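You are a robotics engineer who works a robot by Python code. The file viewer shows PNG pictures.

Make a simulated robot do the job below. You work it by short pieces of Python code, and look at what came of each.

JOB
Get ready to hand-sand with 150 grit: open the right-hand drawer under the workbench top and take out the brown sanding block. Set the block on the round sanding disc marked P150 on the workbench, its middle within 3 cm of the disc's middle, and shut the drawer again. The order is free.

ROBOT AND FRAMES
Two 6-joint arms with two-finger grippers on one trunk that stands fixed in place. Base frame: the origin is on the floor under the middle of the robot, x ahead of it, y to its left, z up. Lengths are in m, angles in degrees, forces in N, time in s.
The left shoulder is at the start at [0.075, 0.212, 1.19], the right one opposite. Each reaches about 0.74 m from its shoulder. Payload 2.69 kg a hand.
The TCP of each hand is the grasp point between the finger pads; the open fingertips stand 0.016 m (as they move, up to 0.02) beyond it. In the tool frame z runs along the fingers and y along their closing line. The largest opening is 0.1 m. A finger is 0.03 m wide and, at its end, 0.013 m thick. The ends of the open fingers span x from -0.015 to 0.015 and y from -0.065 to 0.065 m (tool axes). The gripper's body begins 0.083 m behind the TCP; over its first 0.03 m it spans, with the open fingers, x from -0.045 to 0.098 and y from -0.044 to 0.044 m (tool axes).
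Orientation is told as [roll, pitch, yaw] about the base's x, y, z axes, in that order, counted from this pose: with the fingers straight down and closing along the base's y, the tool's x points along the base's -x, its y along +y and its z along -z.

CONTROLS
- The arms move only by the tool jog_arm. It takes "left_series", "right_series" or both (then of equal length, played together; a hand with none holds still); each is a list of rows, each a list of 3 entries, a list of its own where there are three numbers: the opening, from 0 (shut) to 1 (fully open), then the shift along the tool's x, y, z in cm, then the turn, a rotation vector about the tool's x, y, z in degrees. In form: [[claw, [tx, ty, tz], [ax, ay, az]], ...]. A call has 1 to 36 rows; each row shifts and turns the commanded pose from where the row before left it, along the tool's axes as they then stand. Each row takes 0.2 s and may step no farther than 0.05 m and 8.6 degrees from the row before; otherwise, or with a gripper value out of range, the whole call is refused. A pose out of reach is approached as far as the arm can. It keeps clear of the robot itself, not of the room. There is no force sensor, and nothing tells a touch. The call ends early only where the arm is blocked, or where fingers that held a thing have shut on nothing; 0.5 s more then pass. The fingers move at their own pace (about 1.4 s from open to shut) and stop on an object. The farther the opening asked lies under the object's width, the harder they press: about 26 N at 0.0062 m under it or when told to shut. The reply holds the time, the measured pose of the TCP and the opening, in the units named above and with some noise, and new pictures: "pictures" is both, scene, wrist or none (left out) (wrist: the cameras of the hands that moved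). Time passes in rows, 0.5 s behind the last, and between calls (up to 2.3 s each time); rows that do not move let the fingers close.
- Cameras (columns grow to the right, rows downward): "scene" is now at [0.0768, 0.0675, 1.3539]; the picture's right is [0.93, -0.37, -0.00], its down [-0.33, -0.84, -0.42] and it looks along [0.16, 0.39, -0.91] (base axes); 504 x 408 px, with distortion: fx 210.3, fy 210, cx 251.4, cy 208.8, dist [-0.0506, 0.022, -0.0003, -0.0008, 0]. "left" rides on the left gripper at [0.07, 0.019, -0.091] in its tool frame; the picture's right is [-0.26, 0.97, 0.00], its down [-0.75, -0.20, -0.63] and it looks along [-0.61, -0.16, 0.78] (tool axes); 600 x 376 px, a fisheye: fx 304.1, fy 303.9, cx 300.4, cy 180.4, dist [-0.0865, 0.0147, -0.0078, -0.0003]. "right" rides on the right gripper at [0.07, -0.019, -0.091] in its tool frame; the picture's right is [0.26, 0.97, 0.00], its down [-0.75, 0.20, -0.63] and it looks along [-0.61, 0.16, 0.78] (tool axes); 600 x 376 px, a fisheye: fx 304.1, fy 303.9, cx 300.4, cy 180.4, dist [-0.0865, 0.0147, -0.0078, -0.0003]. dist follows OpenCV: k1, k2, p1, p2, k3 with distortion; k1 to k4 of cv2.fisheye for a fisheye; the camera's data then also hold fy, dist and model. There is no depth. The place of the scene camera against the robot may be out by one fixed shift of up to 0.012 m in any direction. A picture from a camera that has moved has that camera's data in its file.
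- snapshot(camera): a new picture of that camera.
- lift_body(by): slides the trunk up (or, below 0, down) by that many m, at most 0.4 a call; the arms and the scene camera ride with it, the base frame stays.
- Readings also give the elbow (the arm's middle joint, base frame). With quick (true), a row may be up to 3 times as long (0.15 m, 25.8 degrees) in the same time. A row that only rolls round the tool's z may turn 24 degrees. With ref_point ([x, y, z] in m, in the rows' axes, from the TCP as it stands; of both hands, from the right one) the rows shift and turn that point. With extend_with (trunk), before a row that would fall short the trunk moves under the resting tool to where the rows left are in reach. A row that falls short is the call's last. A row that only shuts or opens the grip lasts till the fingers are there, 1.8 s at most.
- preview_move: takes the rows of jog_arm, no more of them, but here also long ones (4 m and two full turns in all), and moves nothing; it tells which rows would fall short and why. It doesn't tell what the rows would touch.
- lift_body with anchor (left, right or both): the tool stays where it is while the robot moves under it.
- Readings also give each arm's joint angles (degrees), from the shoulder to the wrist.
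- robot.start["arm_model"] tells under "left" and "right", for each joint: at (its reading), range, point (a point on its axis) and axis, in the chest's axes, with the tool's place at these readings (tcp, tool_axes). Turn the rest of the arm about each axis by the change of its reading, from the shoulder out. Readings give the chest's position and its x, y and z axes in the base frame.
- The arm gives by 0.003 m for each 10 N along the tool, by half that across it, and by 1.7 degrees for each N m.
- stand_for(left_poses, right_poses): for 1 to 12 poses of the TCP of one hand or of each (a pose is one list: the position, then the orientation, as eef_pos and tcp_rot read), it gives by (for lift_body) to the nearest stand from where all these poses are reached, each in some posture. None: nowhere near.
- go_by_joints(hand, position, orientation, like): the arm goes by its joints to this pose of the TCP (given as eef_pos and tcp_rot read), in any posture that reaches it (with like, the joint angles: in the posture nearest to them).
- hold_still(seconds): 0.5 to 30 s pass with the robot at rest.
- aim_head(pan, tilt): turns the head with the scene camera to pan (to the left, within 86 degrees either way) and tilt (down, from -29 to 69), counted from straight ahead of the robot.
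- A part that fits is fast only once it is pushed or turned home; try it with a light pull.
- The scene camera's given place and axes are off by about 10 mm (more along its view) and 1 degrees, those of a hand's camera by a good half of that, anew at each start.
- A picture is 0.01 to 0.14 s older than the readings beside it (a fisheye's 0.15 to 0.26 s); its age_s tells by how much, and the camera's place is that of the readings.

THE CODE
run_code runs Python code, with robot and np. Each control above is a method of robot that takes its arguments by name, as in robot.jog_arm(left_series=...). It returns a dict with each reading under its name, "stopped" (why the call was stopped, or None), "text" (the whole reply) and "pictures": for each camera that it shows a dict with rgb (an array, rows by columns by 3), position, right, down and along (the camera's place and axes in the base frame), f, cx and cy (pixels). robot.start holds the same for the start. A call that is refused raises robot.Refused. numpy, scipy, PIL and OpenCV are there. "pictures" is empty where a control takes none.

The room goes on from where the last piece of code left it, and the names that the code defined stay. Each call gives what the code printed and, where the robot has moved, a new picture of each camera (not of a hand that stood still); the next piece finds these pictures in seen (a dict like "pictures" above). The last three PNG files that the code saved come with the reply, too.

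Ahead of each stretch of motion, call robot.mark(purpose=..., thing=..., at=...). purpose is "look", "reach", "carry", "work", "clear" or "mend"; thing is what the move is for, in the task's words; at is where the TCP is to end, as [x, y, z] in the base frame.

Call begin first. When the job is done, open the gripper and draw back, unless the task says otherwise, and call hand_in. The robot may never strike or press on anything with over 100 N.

Request:
begin()

```text
The code runs in /workdir/runs/start0.
t: 0.0
left_eef_pos: [0.3488, 0.3812, 1.0265]
left_tcp_rot: [0.1, 0.0, 0.0]
left_finger_gap: 0.1003
left_joint angles: [16.1, 82.5, 0.0, 131.9, 95.4, -105.9, 48.5]
left_elbow: [0.136, 0.4958, 1.1653]
right_eef_pos: [0.5027, 0.0912, 1.1369]
right_tcp_rot: [0.0, 0.0, 0.1]
right_finger_gap: 0.1003
right_joint angles: [106.4, -5.3, 0.0, 15.2, -156.1, 111.8, -147.3]
right_elbow: [0.3362, -0.0712, 1.2757]
trunk travel left (down, up): [-0.747, 0.193]
chest position: [0.0011, 0.0002, 1.1892]
chest axes: [[1.0, 0.0, -0.0002], [0.0, 1.0, -0.0002], [0.0002, 0.0002, 1.0]]
head pan, tilt: [68.4, 64.9]
at 0 s; pictures: scene, right, left
```

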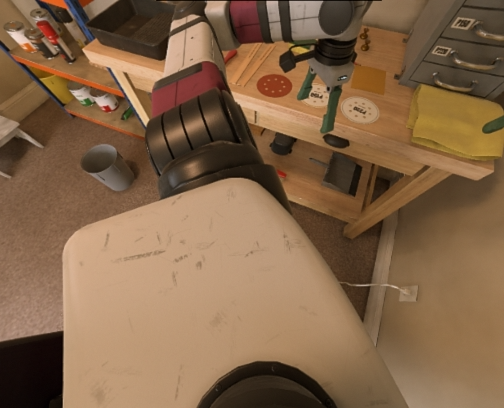

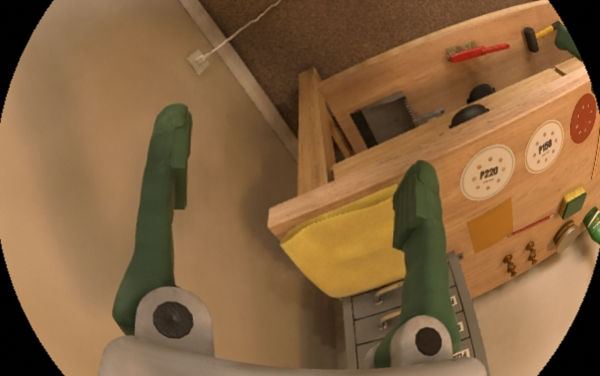

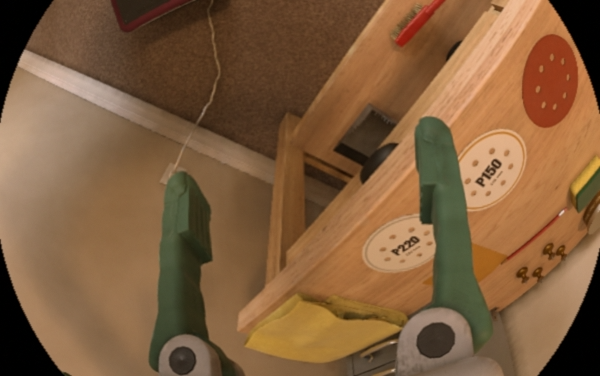

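```python
import numpy as np, cv2, json
from PIL import Image
s=robot.start
print(s.keys())
for k,v in s['pictures'].items():
    print(k,{a:(b if a!='rgb' else b.shape) for a,b in v.items()})
print(json.dumps(s['arm_model'],default=lambda o:np.array(o).tolist()))
def save(p,name,k=3,box=None):
    im=Image.fromarray(p['rgb'] if isinstance(p,dict) else p)
    if box: im=im.crop(box)
    im=im.resize((int(im.width*k),int(im.height*k)),Image.BICUBIC); im.save(name)
for k,v in s['pictures'].items(): save(v,k+'0.png',3)
```

```text
dict_keys(['stopped', 'text', 't', 'left_eef_pos', 'left_tcp_rot', 'left_finger_gap', 'left_joint angles', 'left_elbow', 'right_eef_pos', 'right_tcp_rot', 'right_finger_gap', 'right_joint angles', 'right_elbow', 'trunk travel left (down, up)', 'chest position', 'chest axes', 'head pan, tilt', 'pictures', 'arm_model'])
scene {'position': array([0.0768, 0.0675, 1.3539]), 'right': array([ 9.297e-01, -3.682e-01, -1.000e-04]), 'down': array([-0.3336, -0.8422, -0.4235]), 'along': array([ 0.1559,  0.3938, -0.9059]), 'f': 210.3, 'cx': 251.4, 'cy': 208.8, 'fy': 210.0, 'dist': array([-0.0506,  0.022 , -0.0003, -0.0008,  0.    ]), 'model': 'radial', 'age_s': 0.024, 'rgb': (408, 504, 3)}
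right {'position': array([0.4317, 0.0737, 1.2273]), 'right': array([-0.2578,  0.9662,  0.    ]), 'down': array([0.75  , 0.2   , 0.6305]), 'along': array([ 0.6092,  0.1626, -0.7761]), 'f': 304.1, 'cx': 300.4, 'cy': 180.4, 'fy': 303.9, 'dist': array([-0.0865,  0.0147, -0.0078, -0.0003]), 'model': 'fisheye', 'age_s': 0.19, 'rgb': (376, 600, 3)}
left {'position': array([0.2768, 0.3993, 1.1176]), 'right': array([0.2577, 0.9662, 0.0012]), 'down': array([ 0.7512, -0.2011,  0.6287]), 'along': array([ 0.6077, -0.1611, -0.7776]), 'f': 304.1, 'cx': 300.4, 'cy': 180.4, 'fy': 303.9, 'dist': array([-0.0865,  0.0147, -0.0078, -0.0003]), 'model': 'fisheye', 'age_s': 0.245, 'rgb': (376, 600, 3)}
{"left": {"at": [16.1, 82.53, 0.0, 131.95, 95.42, -105.87, 48.5], "range": [[-66.0, 170.0], [-23.0, 147.0], [0.0, 0.0], [2.0, 144.0], [-164.0, 164.0], [-115.0, 115.0], [-172.0, 172.0]], "point": [[0.0698, 0.1477, 0.0001], [0.0751, 0.2118, 0.0008], [0.0851, 0.2969, -0.009], [0.1348, 0.4933, -0.0247], [0.2029, 0.4578, -0.0016], [0.3474, 0.3802, 0.0423], [0.3475, 0.3802, -0.0127]], "axis": [[0.0, -0.9553, -0.2957], [0.9607, -0.082, 0.265], [0.0, 0.0, 0.0], [0.2522, -0.1403, -0.9575], [-0.6372, 0.7205, -0.2734], [-0.7488, -0.6628, -0.0014], [-0.001, -0.0009, 1.0]], "slides": [false, false, false, false, false, false, false], "tcp": [0.3476, 0.3803, -0.1627], "tool_axes": [[-1.0, -0.0001, -0.001], [-0.0001, 1.0, 0.0009], [0.001, 0.0009, -1.0]]}, "right": {"at": [106.39, -5.25, 0.0, 15.23, -156.09, 111.83, -147.3], "range": [[-66.0, 170.0], [-23.0, 147.0], [0.0, 0.0], [2.0, 144.0], [-164.0, 164.0], [-115.0, 115.0], [-172.0, 172.0]], "point": [[0.0698, -0.1483, 0.0], [0.088, -0.2053, 0.0233], [0.1645, -0.1672, 0.0351], [0.3353, -0.0705, 0.0878], [0.4081, -0.0371, 0.0925], [0.5024, 0.0909, 0.1521], [0.5025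, 0.091, 0.0971]], "axis": [[0.0, -0.9554, 0.2953], [0.2823, -0.2833, -0.9166], [0.0, 0.0, 0.0], [0.3662, -0.8512, 0.3759], [0.7814, 0.5006, 0.3724], [-0.5395, 0.842, 0.0003], [0.0004, 0.0006, -1.0]], "slides": [false, false, false, false, false, false, false], "tcp": [0.5025, 0.0911, -0.0529], "tool_axes": [[-1.0, 0.0008, -0.0004], [0.0008, 1.0, 0.0006], [0.0004, 0.0006, -1.0]]}}
at 0 s; pictures: scene0.png, right0.png, left0.png
```

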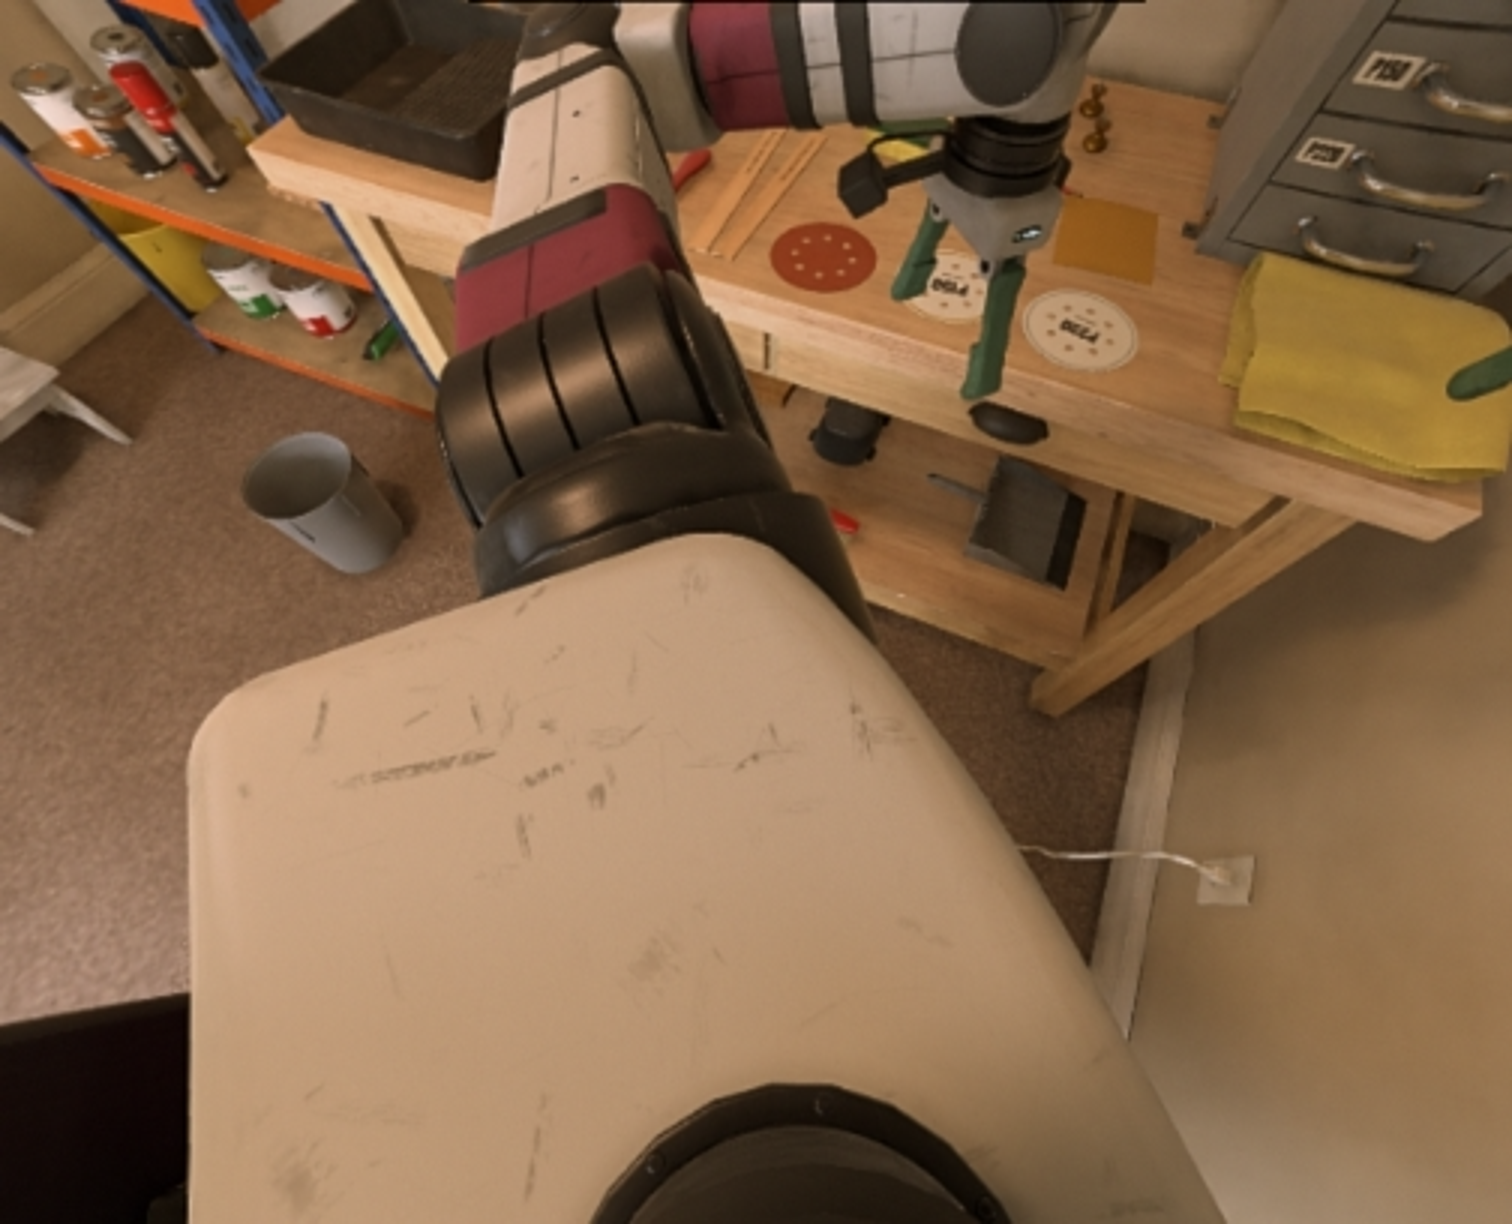

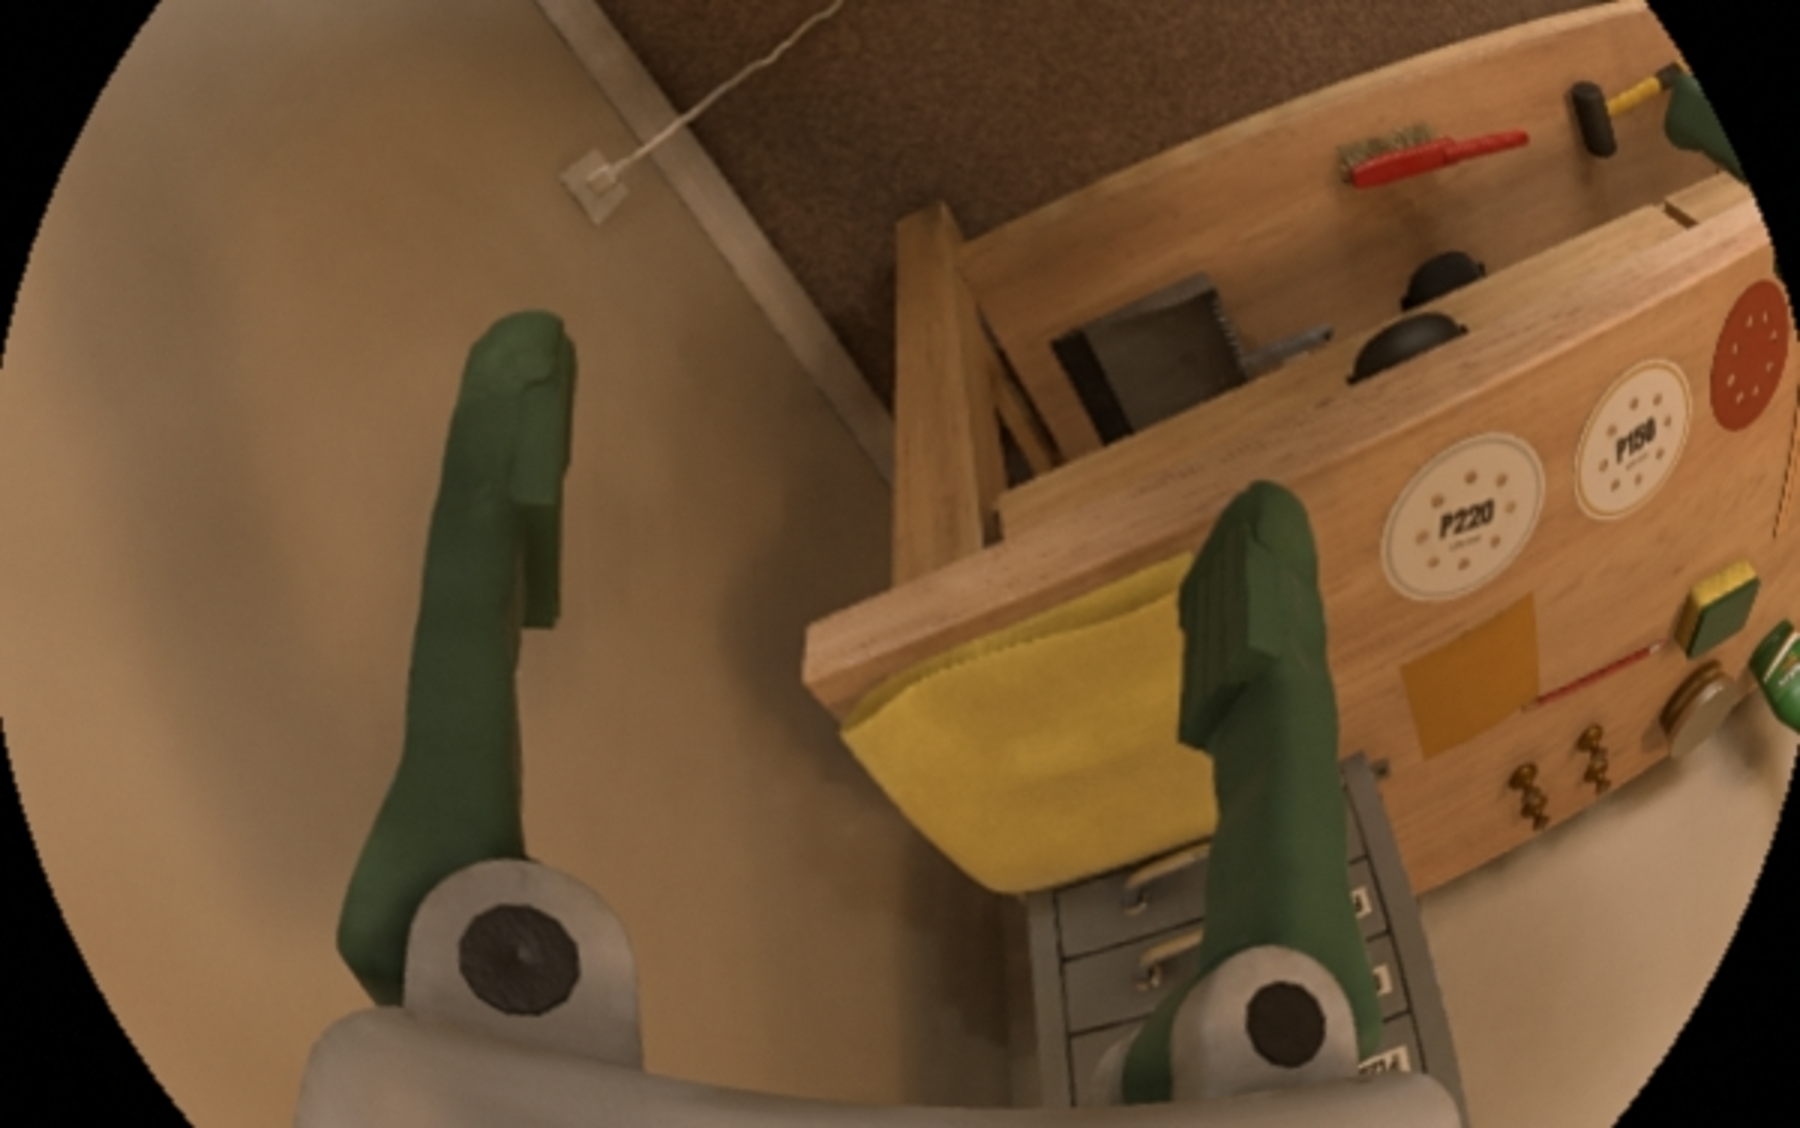

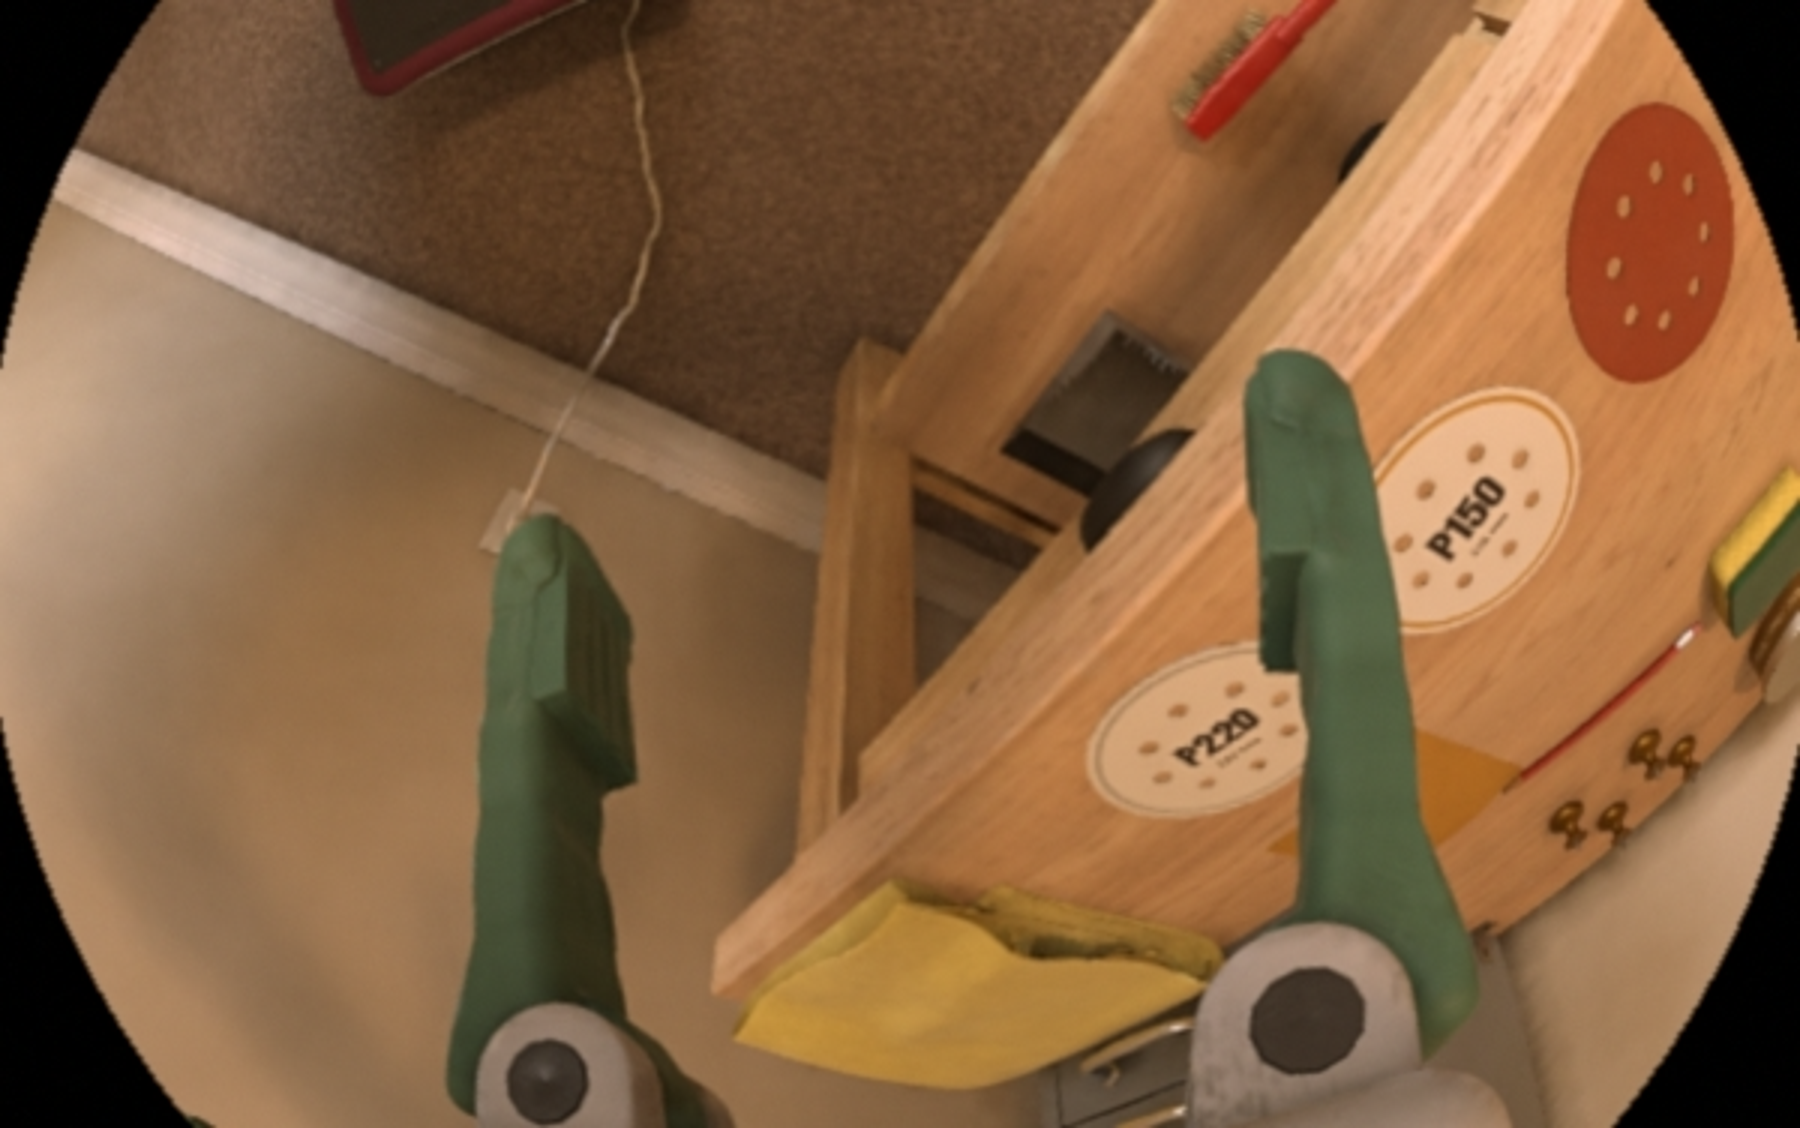

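```python
from scipy.spatial.transform import Rotation as Rot
def ray(p,u,v):
    K=np.array([[p['f'],0,p['cx']],[0,p.get('fy',p['f']),p['cy']],[0,0,1]],float)
    pt=np.array([[[u,v]]],float)
    if p.get('model')=='fisheye':
        xd=np.array([(u-p['cx'])/K[0,0],(v-p['cy'])/K[1,1]]); rd=np.linalg.norm(xd); k=p['dist']; th=rd
        for _ in range(30):
            f=th*(1+k[0]*th**2+k[1]*th**4+k[2]*th**6+k[3]*th**8)-rd
            df=1+3*k[0]*th**2+5*k[1]*th**4+7*k[2]*th**6+9*k[3]*th**8
            th-=f/df
        c=np.array([*(xd/max(rd,1e-9)*np.sin(th)),np.cos(th)])
    else:
        x=cv2.undistortPointsIter(pt,K,np.array(p['dist'],float),None,None,(3,100,1e-9))[0,0]; c=np.array([x[0],x[1],1])
    d=c[0]*np.array(p['right'])+c[1]*np.array(p['down'])+c[2]*np.array(p['along'])
    return np.array(p['position']),d/np.linalg.norm(d)
def proj(p,X):
    X=np.atleast_2d(np.array(X,float))-p['position']
    c=np.stack([X@p['right'],X@p['down'],X@p['along']],1)
    K=np.array([[p['f'],0,p['cx']],[0,p.get('fy',p['f']),p['cy']],[0,0,1]],float)
    if p.get('model')=='fisheye':
        r=np.hypot(c[:,0],c[:,1]); th=np.arctan2(r,c[:,2]);k=p['dist']
        td=th*(1+k[0]*th**2+k[1]*th**4+k[2]*th**6+k[3]*th**8)
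        return np.stack([K[0,0]*td*c[:,0]/r+K[0,2],K[1,1]*td*c[:,1]/r+K[1,2]],1)
    return cv2.projectPoints(c.reshape(-1,1,3),np.zeros(3),np.zeros(3),K,np.array(p['dist'],float))[0][:,0]
def tri(obs):
    A=np.zeros((3,3));b=np.zeros(3);rs=[]
    for p,u,v in obs:
        o,d=ray(p,u,v);M=np.eye(3)-np.outer(d,d);A+=M;b+=M@o;rs.append((o,M))
    X=np.linalg.solve(A,b)
    return X.round(4),[round(float(np.linalg.norm(M@(X-o))),4) for o,M in rs]
def onz(p,u,v,z):
    o,d=ray(p,u,v);return (o+d*(z-o[2])/d[2]).round(4)
S0,R0,L0=[s['pictures'][k] for k in('scene','right','left')]
def q(p,u,v,k=3): return (p,(u+.5)/k-.5,(v+.5)/k-.5)
print('P150',tri([q(S0,955,287),q(R0,1634,439),q(L0,1469,517)]))
print('P220',tri([q(S0,1080,330),q(R0,1465,519),q(L0,1216,736)]))
print('red',tri([q(S0,823,257),q(R0,1751,356),q(L0,1658,247)]))
print('corner top',tri([q(S0,1481,515),q(R0,804,682),q(L0,714,990)]))
print('corner bot',tri([q(S0,1432,541),q(R0,808,626),q(L0,717,940)]))
print('drawer bottom right',tri([q(S0,1238,528),q(R0,1000,495),q(L0,862,750)]))
print('drawer bottom left',tri([q(S0,772,374),q(R0,1655,205),q(L0,1462,35)]))
print('handle',tri([q(S0,1008,424),q(R0,1405,345),q(L0,1135,480)]))
print('paper corner',tri([q(S0,1153,284),q(R0,1400,665),q(L0,1270,851)]))
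save(S0,'a.png',10,(290,110,390,170));save(R0,'b.png',10,(420,80,520,150));save(L0,'c.png',10,(340,120,430,200))
```

```text
P150 (array([0.508 , 0.567 , 0.8864]), [0.0103, 0.0064, 0.0046])
P220 (array([0.6031, 0.4577, 0.886 ]), [0.0106, 0.0062, 0.0047])
red (array([0.3978, 0.666 , 0.8846]), [0.0104, 0.0056, 0.0048])
corner top (array([0.8127, 0.1236, 0.8862]), [0.0079, 0.0055, 0.0039])
corner bot (array([0.8086, 0.1231, 0.8459]), [0.0082, 0.0066, 0.0032])
drawer bottom right (array([0.7719, 0.2402, 0.7222]), [0.0113, 0.0062, 0.0075])
drawer bottom left (array([0.345 , 0.6711, 0.7253]), [0.0123, 0.0076, 0.0049])
handle (array([0.5535, 0.448 , 0.7675]), [0.015, 0.0087, 0.0094])
paper corner (array([0.7211, 0.4902, 0.887 ]), [0.0111, 0.0077, 0.0034])
at 0 s; pictures: a.png, b.png, c.png
```

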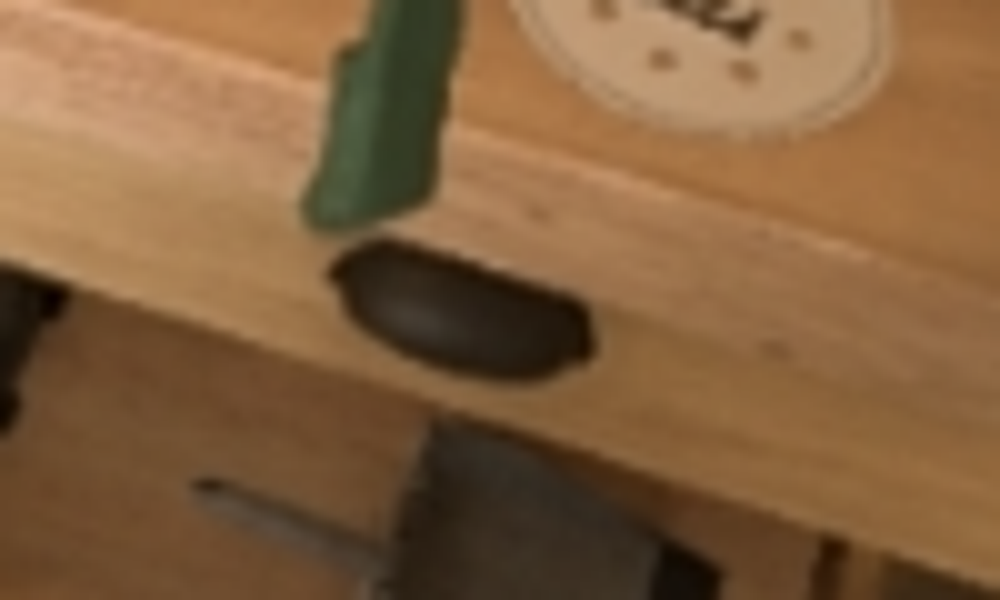

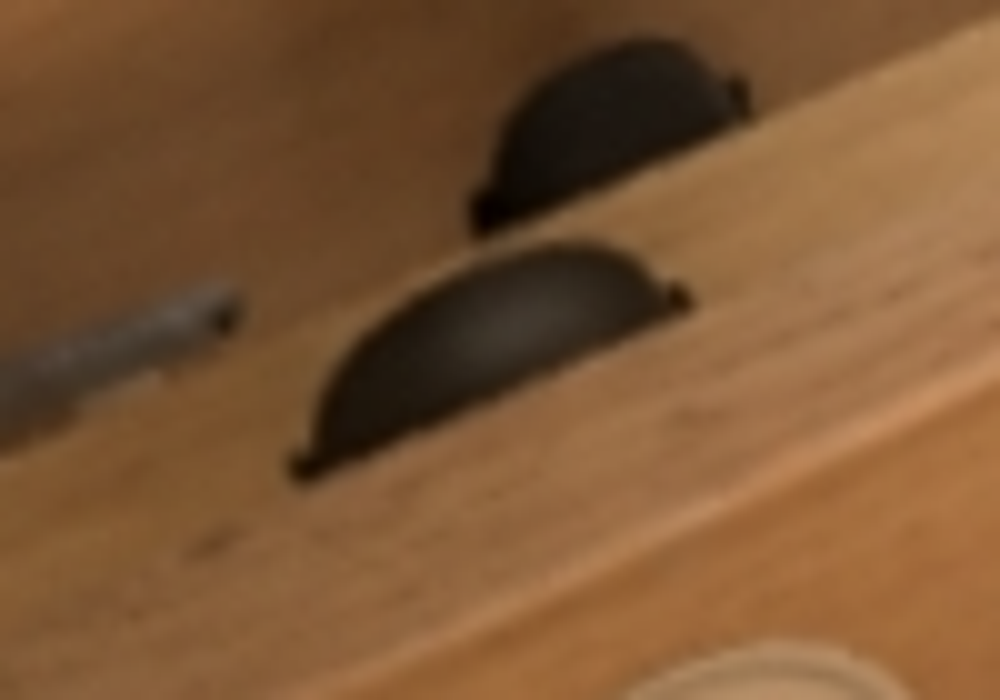

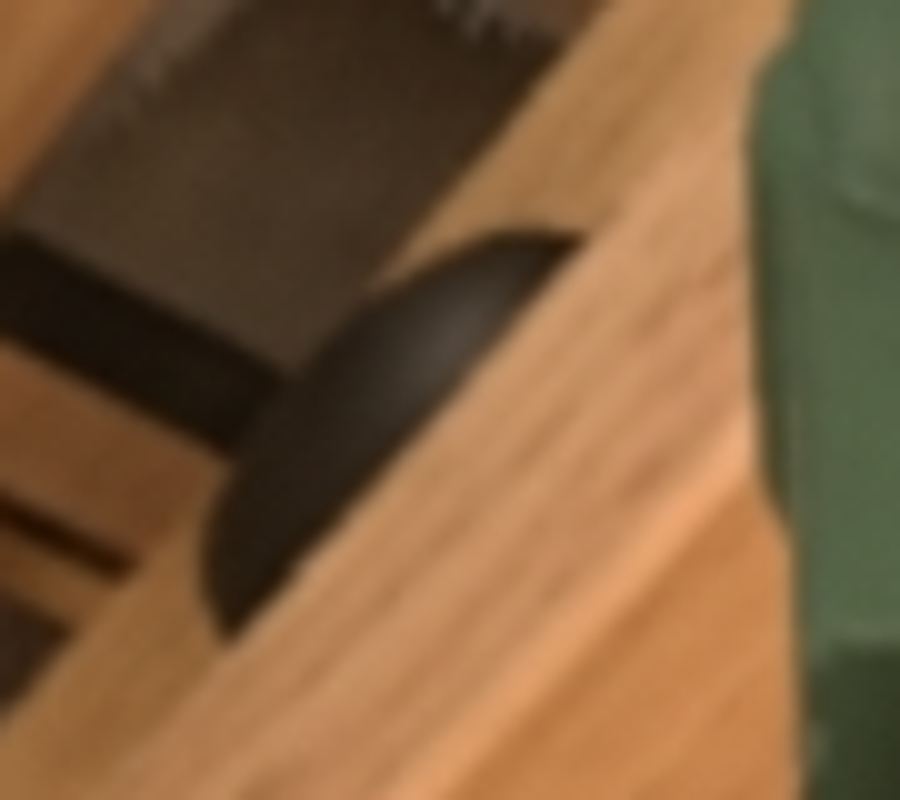

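```python
robot.mark(purpose="look",thing="right-hand drawer",at=s['left_eef_pos'])
r=robot.aim_head(pan=38,tilt=36)
print(r['text'])
S1=r['pictures']['scene']
save(S1,'a.png',3)
c=proj(S1,[0.5535,0.448,0.7675])[0];print(c)
save(S1,'b.png',10,(int(c[0])-50,int(c[1])-35,int(c[0])+50,int(c[1])+35))
```

```text
t: 1.4
left_eef_pos: [0.3488, 0.3813, 1.0265]
left_tcp_rot: [0.1, 0.0, 0.0]
left_finger_gap: 0.1003
left_joint angles: [16.1, 82.5, 0.0, 131.9, 95.4, -105.9, 48.5]
left_elbow: [0.136, 0.4958, 1.1653]
right_eef_pos: [0.5027, 0.0912, 1.1369]
right_tcp_rot: [0.0, 0.0, 0.1]
right_finger_gap: 0.1003
right_joint angles: [106.4, -5.3, 0.0, 15.2, -156.1, 111.8, -147.3]
right_elbow: [0.3362, -0.0712, 1.2757]
trunk travel left (down, up): [-0.747, 0.193]
chest position: [0.0011, 0.0002, 1.1892]
chest axes: [[1.0, 0.0, -0.0002], [0.0, 1.0, -0.0003], [0.0002, 0.0003, 1.0]]
head pan, tilt: [37.9, 35.9]
[240.2779237  254.90985013]
at 1 s; pictures: scene, a.png, b.png
```

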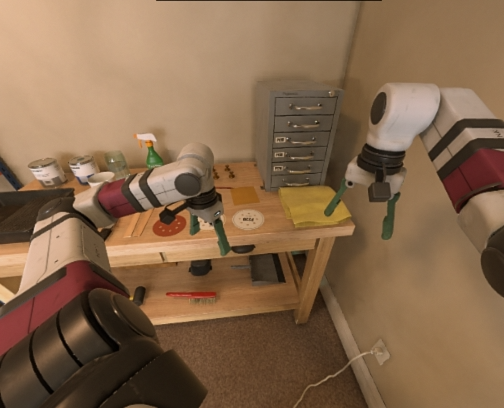

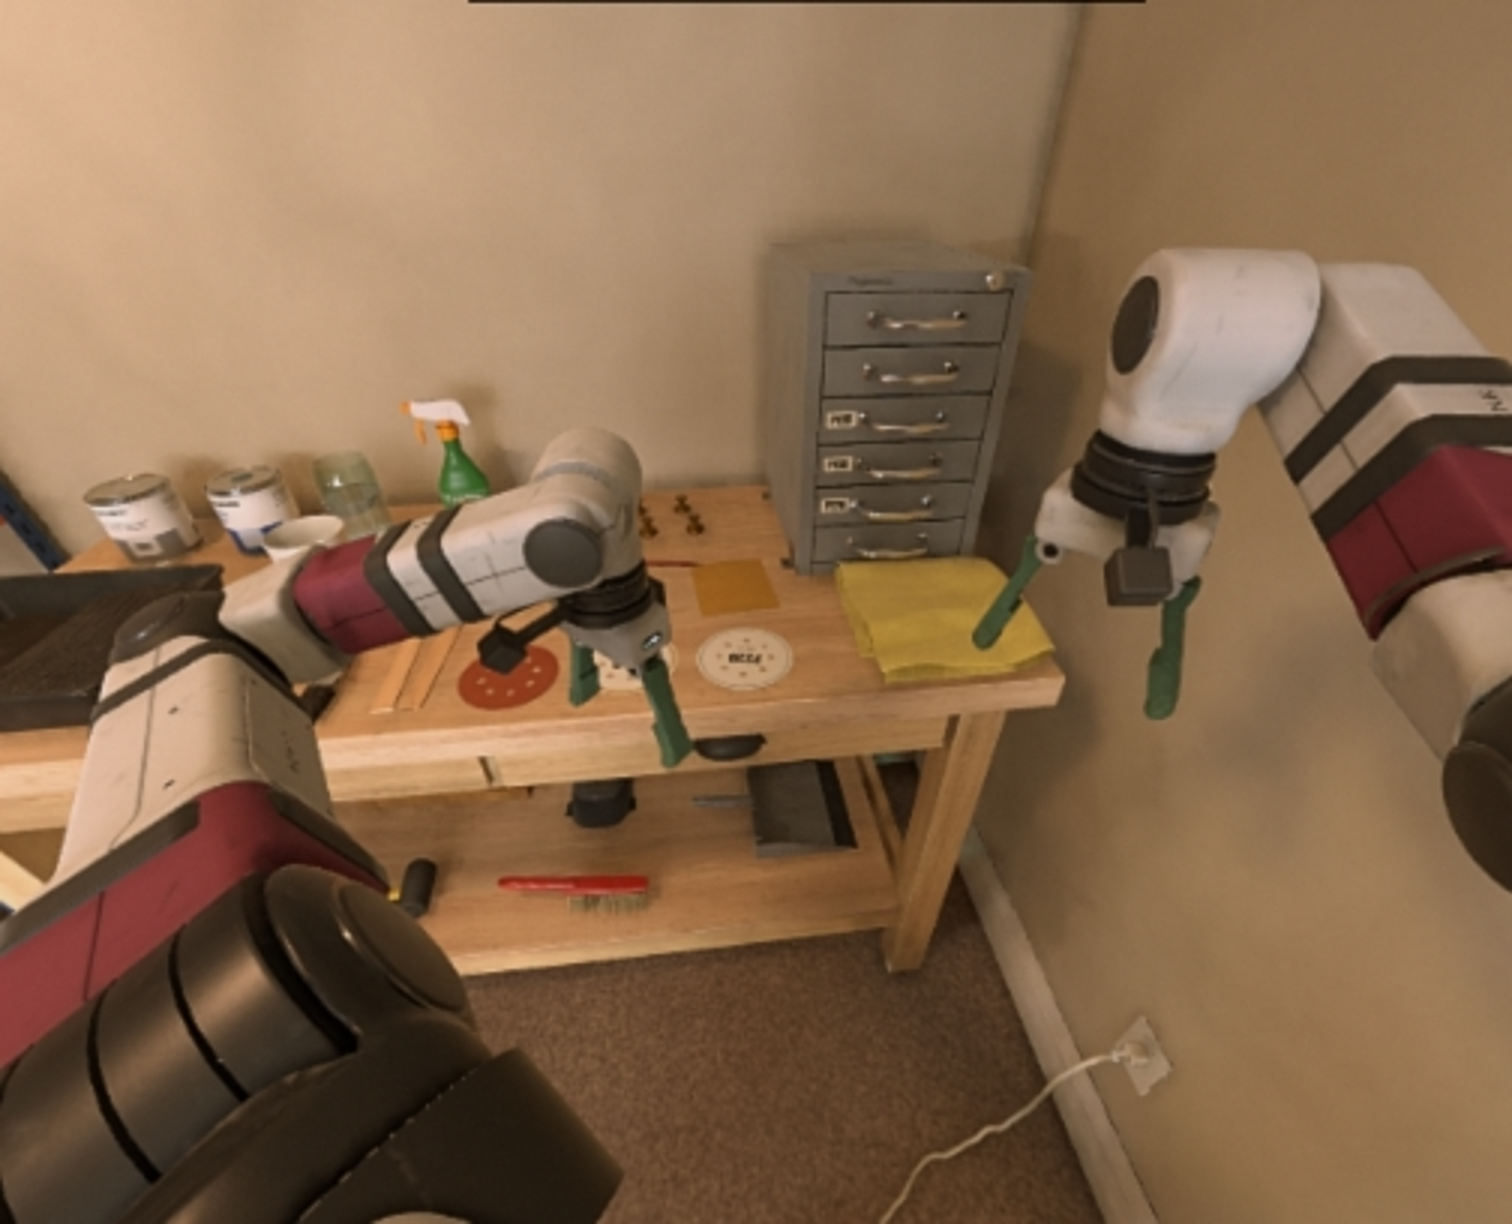

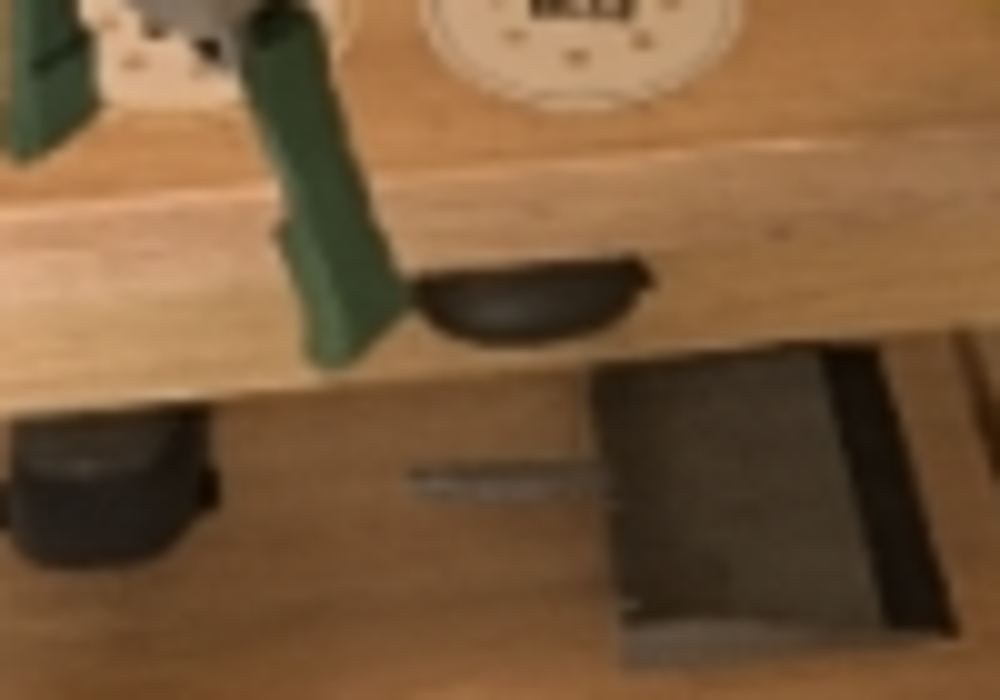

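```python
AM=s['arm_model']
def fk(qd,hand='left',full=False):
    m=AM[hand];R=np.eye(3);t=np.zeros(3);pts=[]
    for i in range(7):
        a=np.array(m['axis'][i],float);p=np.array(m['point'][i])
        pts.append(R@p+t)
        if np.linalg.norm(a)<.5: continue
        Ri=Rot.from_rotvec(a/np.linalg.norm(a)*np.radians(qd[i]-m['at'][i])).as_matrix()
        t=R@(p-Ri@p)+t;R=R@Ri
    P=R@np.array(m['tcp'])+t;T=R@np.array(m['tool_axes']).T
    return (P,T,pts) if full else (P,T)
from scipy.optimize import least_squares
IDX=[0,1,3,4,5,6]
def ik(P,T,cz,q0,hand='left'):
    rg=np.array(AM[hand]['range'])[IDX];Pc=np.array(P)-[0.0011,0.0002,cz]
    def f(x):
        qq=np.zeros(7);qq[IDX]=x;p,t=fk(qq,hand)
        return np.r_[(p-Pc)*1000,Rot.from_matrix(t@T.T).as_rotvec()*200]
    r=least_squares(f,np.clip(np.array(q0,float)[IDX],rg[:,0]+.01,rg[:,1]-.01),bounds=(rg[:,0],rg[:,1]),max_nfev=60)
    qq=np.zeros(7);qq[IDX]=r.x
    return qq,np.linalg.norm(r.fun)
T0=np.diag([-1.,1,-1])
def rpy2T(r): return Rot.from_euler('xyz',r,degrees=True).as_matrix()@T0
def T2rpy(T): return Rot.from_matrix(T@T0).as_euler('xyz',degrees=True)
def avg(cam,n=6):
    ps=[robot.snapshot(camera=cam)['pictures'][cam] for _ in range(n)]
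    p=dict(ps[-1]);p['rgb']=np.mean([x['rgb'].astype(float) for x in ps],0).round().astype(np.uint8)
    for k in('position','right','down','along'): p[k]=np.mean([x[k] for x in ps],0)
    return p
rr=robot.snapshot(camera='left');print(rr['text'])
def frame(ang):
    a=np.radians(ang);return np.array([np.sin(a),-np.cos(a),0]),np.array([np.cos(a),np.sin(a),0])
U,N=frame(45);Z=np.array([0,0,1.])
def B(u,n,z): return U*u+N*n+Z*z
def toB(X): X=np.array(X);return np.array([X@U,X@N,X@Z]).round(4)
def rect(p,O,e1,e2,w,h,res):
    g=np.stack(np.meshgrid(np.arange(w),np.arange(h)),-1).reshape(-1,2)*res
    X=O+g[:,:1]*e1+g[:,1:]*e2
    uv=proj(p,X).reshape(h,w,2).astype(np.float32)
    return cv2.remap(p['rgb'],uv[...,0],uv[...,1],cv2.INTER_CUBIC)
ims=[rect(p,B(-0.35,1.15,0.886),U,-N,900,550,0.001) for p in(S0,S1,R0,L0)]
Image.fromarray(np.vstack([np.hstack(ims[:2]),np.hstack(ims[2:])])).save('a.png')
```

```text
taken
at 1 s; pictures: a.png
```

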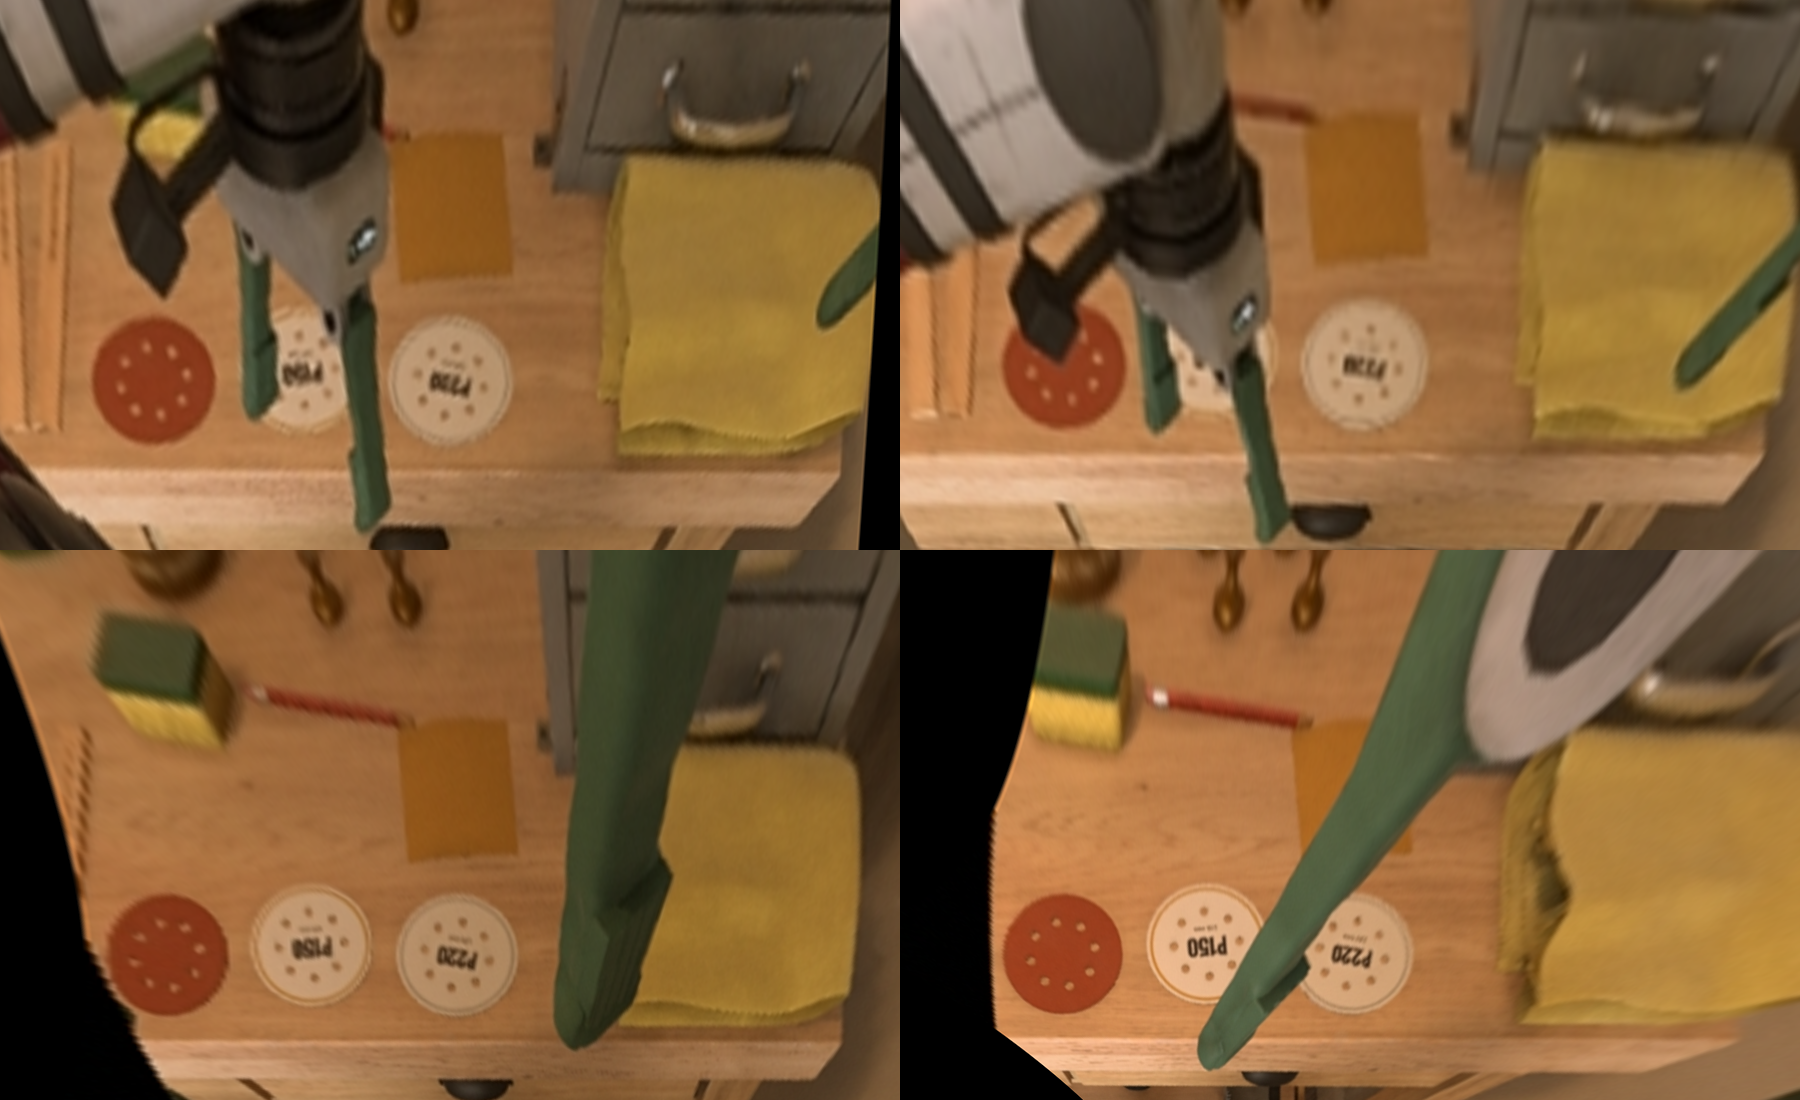

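```python
def Ttilt(a,yaw=0,roll=0):
    a=np.radians(a);z=N*np.cos(a)+Z*np.sin(a);x=-U;y=np.cross(z,x)
    return Rot.from_euler('z',yaw,degrees=True).as_matrix()@np.stack([x,y,z],1)@Rot.from_euler('z',roll,degrees=True).as_matrix()
np.set_printoptions(suppress=True,precision=4,linewidth=160)
q0=np.array(s['left_joint angles'])
for cz in(1.1,1.0,0.92,0.85):
  for a in(20,35,50):
    qq=np.array([10,30,0,90,0,0,0.]);print('cz',cz,'a',a)
    for n in(0.70,0.60,0.50,0.42):
        best=None
        for st in([qq] if n<.7 else [np.array([10,30,0,90,j5,j6,0.]) for j5,j6 in((0,-40),(60,-40),(-60,-40),(150,-40),(-150,-40))]):
            c,e=ik(B(.071,n,.76),Ttilt(a),cz,st)
            if best is None or e<best[1]-.01:best=(c,e)
        qq,e=best
        el=fk(qq,full=True)[2][3]+[0,0,cz]
        print('   ',n,qq.round(0),round(e,1),'elbow',el.round(2))
```

```text
cz 1.1 a 20
    0.7 [  32.   18.    0.    2. -131.  -72.   77.] 7.2 elbow [0.26 0.28 0.89]
    0.6 [   8.    9.    0.   45. -129.  -68.   57.] 0.0 elbow [0.14 0.26 0.82]
    0.5 [  -7.   -2.    0.   62. -137.  -68.   52.] 0.0 elbow [0.06 0.2  0.81]
    0.42 [ -18.  -11.    0.   69. -149.  -71.   54.] 0.0 elbow [0.01 0.15 0.82]
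cz 1.1 a 35
    0.7 [  31.   19.    0.    2. -135.  -80.   79.] 42.6 elbow [0.25 0.29 0.88]
    0.6 [  26.   11.    0.    2. -134.  -96.   77.] 8.4 elbow [0.23 0.26 0.86]
    0.5 [   5.    3.    0.   36. -142.  -92.   63.] 0.0 elbow [0.12 0.22 0.82]
    0.42 [  -6.   -5.    0.   47. -150.  -94.   60.] 0.0 elbow [0.07 0.19 0.81]
cz 1.1 a 50
    0.7 [  30.   20.    0.    3. -138.  -87.   80.] 78.5 elbow [0.25 0.3  0.88]
    0.6 [  25.   13.    0.    3. -138. -102.   78.] 43.8 elbow [0.23 0.27 0.86]
    0.5 [  19.    6.    0.    5. -140. -115.   74.] 17.8 elbow [0.19 0.23 0.84]
    0.42 [   6.   -1.    0.   23. -149. -115.   66.] 9.7 elbow [0.13 0.21 0.82]
cz 1.0 a 20
    0.7 [  15.   20.    0.   55. -113.  -53.   44.] 0.0 elbow [0.18 0.31 0.75]
    0.6 [   1.    9.    0.   78. -116.  -53.   32.] 0.0 elbow [0.1  0.26 0.72]
    0.5 [ -14.   -5.    0.   93. -132.  -50.   34.] 0.0 elbow [0.03 0.19 0.72]
    0.42 [ -28.  -20.    0.  101. -154.  -48.   47.] 0.0 elbow [-0.02  0.11  0.75]
cz 1.0 a 35
    0.7 [  26.   22.    0.   28. -130.  -73.   66.] 0.0 elbow [0.23 0.31 0.77]
    0.6 [   6.   13.    0.   61. -131.  -68.   50.] 0.0 elbow [0.13 0.28 0.72]
    0.5 [  -8.    1.    0.   79. -142.  -67.   46.] 0.0 elbow [0.06 0.22 0.71]
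    0.42 [ -20.  -11.    0.   88. -156.  -68.   50.] 0.0 elbow [0.   0.16 0.72]
cz 1.0 a 50
    0.7 [  36.   23.    0.    2. -137.  -92.   78.] 25.8 elbow [0.27 0.3  0.81]
    0.6 [  17.   16.    0.   35. -139.  -91.   64.] 0.0 elbow [0.19 0.29 0.74]
    0.5 [   0.    7.    0.   62. -147.  -86.   54.] 0.0 elbow [0.1  0.25 0.71]
    0.42 [ -11.   -3.    0.   73. -157.  -86.   53.] 0.0 elbow [0.04 0.2  0.71]
cz 0.92 a 20
    0.7 [ 14.  23.   0.  74. -96. -47.  21.] 0.0 elbow [0.17 0.32 0.67]
    0.6 [   2.    9.    0.   95. -102.  -47.   10.] 0.0 elbow [0.11 0.26 0.64]
    0.5 [ -13.   -9.    0.  110. -122.  -39.   14.] 0.0 elbow [0.03 0.17 0.64]
    0.42 [ -31.  -23.    0.  119. -155.  -33.   42.] 14.2 elbow [-0.03  0.09  0.67]
cz 0.92 a 35
    0.7 [  18.   25.    0.   58. -119.  -58.   46.] 0.0 elbow [0.19 0.33 0.68]
    0.6 [   4.   15.    0.   82. -122.  -57.   34.] 0.0 elbow [0.12 0.29 0.64]
    0.5 [ -10.    0.    0.   99. -136.  -53.   33.] 0.0 elbow [0.05 0.21 0.63]
    0.42 [ -25.  -16.    0.  110. -158.  -50.   46.] 0.0 elbow [-0.01  0.13  0.66]
cz 0.92 a 50
    0.7 [  29.   27.    0.   31. -134.  -79.   65.] 0.0 elbow [0.24 0.33 0.71]
    0.6 [  10.   19.    0.   67. -135.  -72.   49.] 0.0 elbow [0.15 0.3  0.66]
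    0.5 [  -4.    7.    0.   87. -144.  -69.   43.] 0.0 elbow [0.07 0.25 0.63]
    0.42 [ -16.   -5.    0.   98. -158.  -67.   47.] 0.0 elbow [0.02 0.18 0.64]
cz 0.85 a 20
    0.7 [ 17.  25.   0.  86. -81. -47.   1.] 0.0 elbow [0.19 0.33 0.61]
    0.6 [  7.   9.   0. 107. -86. -46. -13.] 0.0 elbow [0.13 0.26 0.57]
    0.5 [  -7.  -15.    0.  121. -107.  -32.  -11.] 0.0 elbow [0.06 0.14 0.57]
    0.42 [ -27.  -23.    0.  131. -146.  -21.   30.] 28.1 elbow [-0.02  0.1   0.6 ]
cz 0.85 a 35
    0.7 [  18.   28.    0.   73. -108.  -51.   31.] 0.0 elbow [0.19 0.34 0.62]
    0.6 [   6.   17.    0.   95. -110.  -50.   17.] 0.0 elbow [0.13 0.29 0.58]
    0.5 [  -7.   -1.    0.  112. -126.  -43.   16.] 0.0 elbow [0.06 0.21 0.56]
    0.42 [ -25.  -22.    0.  125. -161.  -34.   42.] 0.0 elbow [-0.01  0.1   0.59]
cz 0.85 a 50
    0.7 [  24.   30.    0.   55. -127.  -65.   52.] 0.0 elbow [0.21 0.35 0.64]
    0.6 [   9.   22.    0.   83. -127.  -61.   36.] 0.0 elbow [0.15 0.32 0.59]
    0.5 [  -4.    9.    0.  102. -138.  -56.   32.] 0.0 elbow [0.08 0.26 0.56]
    0.42 [ -17.   -7.    0.  114. -157.  -52.   41.] 0.0 elbow [0.02 0.17 0.57]
at 1 s; pictures: none, as the robot has not moved
```

```python
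cz=0.96
Tg=Ttilt(35,roll=180)
for n in(0.70,0.6,0.55,0.5,0.45,0.42):
    c,e=ik(B(.071,n,.76),Tg,cz,[10,20,0,60,50,60,50]);print(n,c.round(0),round(e,1),(fk(c,full=True)[2][3]+[0,0,cz]).round(3),(fk(c,full=True)[2][5]+[0,0,cz]).round(3))
qp,e=ik(B(.071,.61,.70),Tg,cz,[10,20,0,60,50,60,50]);print(qp,e,T2rpy(Tg))
for t in np.linspace(0,1,11):
    P,T,pts=fk(q0+(qp-q0)*t,full=True)
    print(round(t,1),toB(P+[0,0,cz]),toB(T[:,2]),'wrist',toB(pts[5]+[0,0,cz]))
print('right',toB(np.array(s['right_eef_pos'])-[0,0,.23]))
print(robot.stand_for(left_poses=[list(B(.071,n,.76))+list(T2rpy(Tg)) for n in(.70,.6,.5,.45)])['text'])
print(robot.stand_for(left_poses=[list(B(.071,n,.76))+list(T2rpy(Tg)) for n in(.70,.6,.5,.40)])['text'])
```

```text
0.7 [17. 16.  0. 74. 62. 54. 28.] 0.0 [0.188 0.283 0.704] [0.425 0.326 0.642]
0.6 [ 2.  2.  0. 97. 54. 49. 20.] 0.0 [0.11  0.223 0.674] [0.355 0.255 0.642]
0.55 [ -4.  -8.   0. 103.  42.  46.  24.] 0.0 [0.078 0.174 0.674] [0.319 0.22  0.642]
0.5 [-11. -19.   0. 106.  25.  45.  33.] 0.0 [0.051 0.118 0.688] [0.284 0.184 0.642]
0.45 [-15. -23.   0. 101.  11.  53.  44.] 21.7 [0.035 0.099 0.696] [0.257 0.172 0.624]
0.42 [-17. -23.   0.  98.   6.  60.  49.] 39.9 [0.026 0.099 0.698] [0.242 0.171 0.609]
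[ 7.5289  2.8744  0.     75.2405 45.765  61.0446 34.8007] 3.63514524568384e-13 [-125.    0.  135.]
0.0 [-0.0232  0.5149  0.7972] [-0.      0.0011 -1.    ] wrist [-0.0232  0.5147  1.0022]
0.1 [0.0499 0.5295 0.7831] [ 0.3644 -0.045  -0.9302] wrist [-0.0248  0.5388  0.9738]
0.2 [0.1109 0.5536 0.7856] [ 0.6643 -0.0238 -0.7471] wrist [-0.0254  0.5585  0.9387]
0.3 [0.153  0.586  0.7956] [ 0.8641  0.0663 -0.499 ] wrist [-0.0242  0.5724  0.8978]
0.4 [0.1741 0.6223 0.8044] [ 0.9491  0.21   -0.2346] wrist [-0.0205  0.5793  0.8524]
0.5 [0.1757 0.6562 0.8056] [0.9246 0.3808 0.0079] wrist [-0.0138  0.5782  0.8039]
0.6 [0.1623 0.6808 0.7965] [0.8101 0.5488 0.206 ] wrist [-0.0038  0.5683  0.7542]
0.7 [0.1395 0.6905 0.7778] [0.6334 0.6883 0.3535] wrist [0.0097 0.5494 0.7053]
0.8 [0.1135 0.682  0.7526] [0.4235 0.7827 0.4561] wrist [0.0267 0.5216 0.659 ]
0.9 [0.0893 0.6544 0.7252] [0.2061 0.8254 0.5255] wrist [0.0471 0.4852 0.6174]
1.0 [0.0704 0.6091 0.7   ] [-0.      0.8192  0.5736] wrist [0.0704 0.4412 0.5824]
right [0.291  0.42   0.9069]
by: -0.7
by: None
at 1 s; pictures: scene
```

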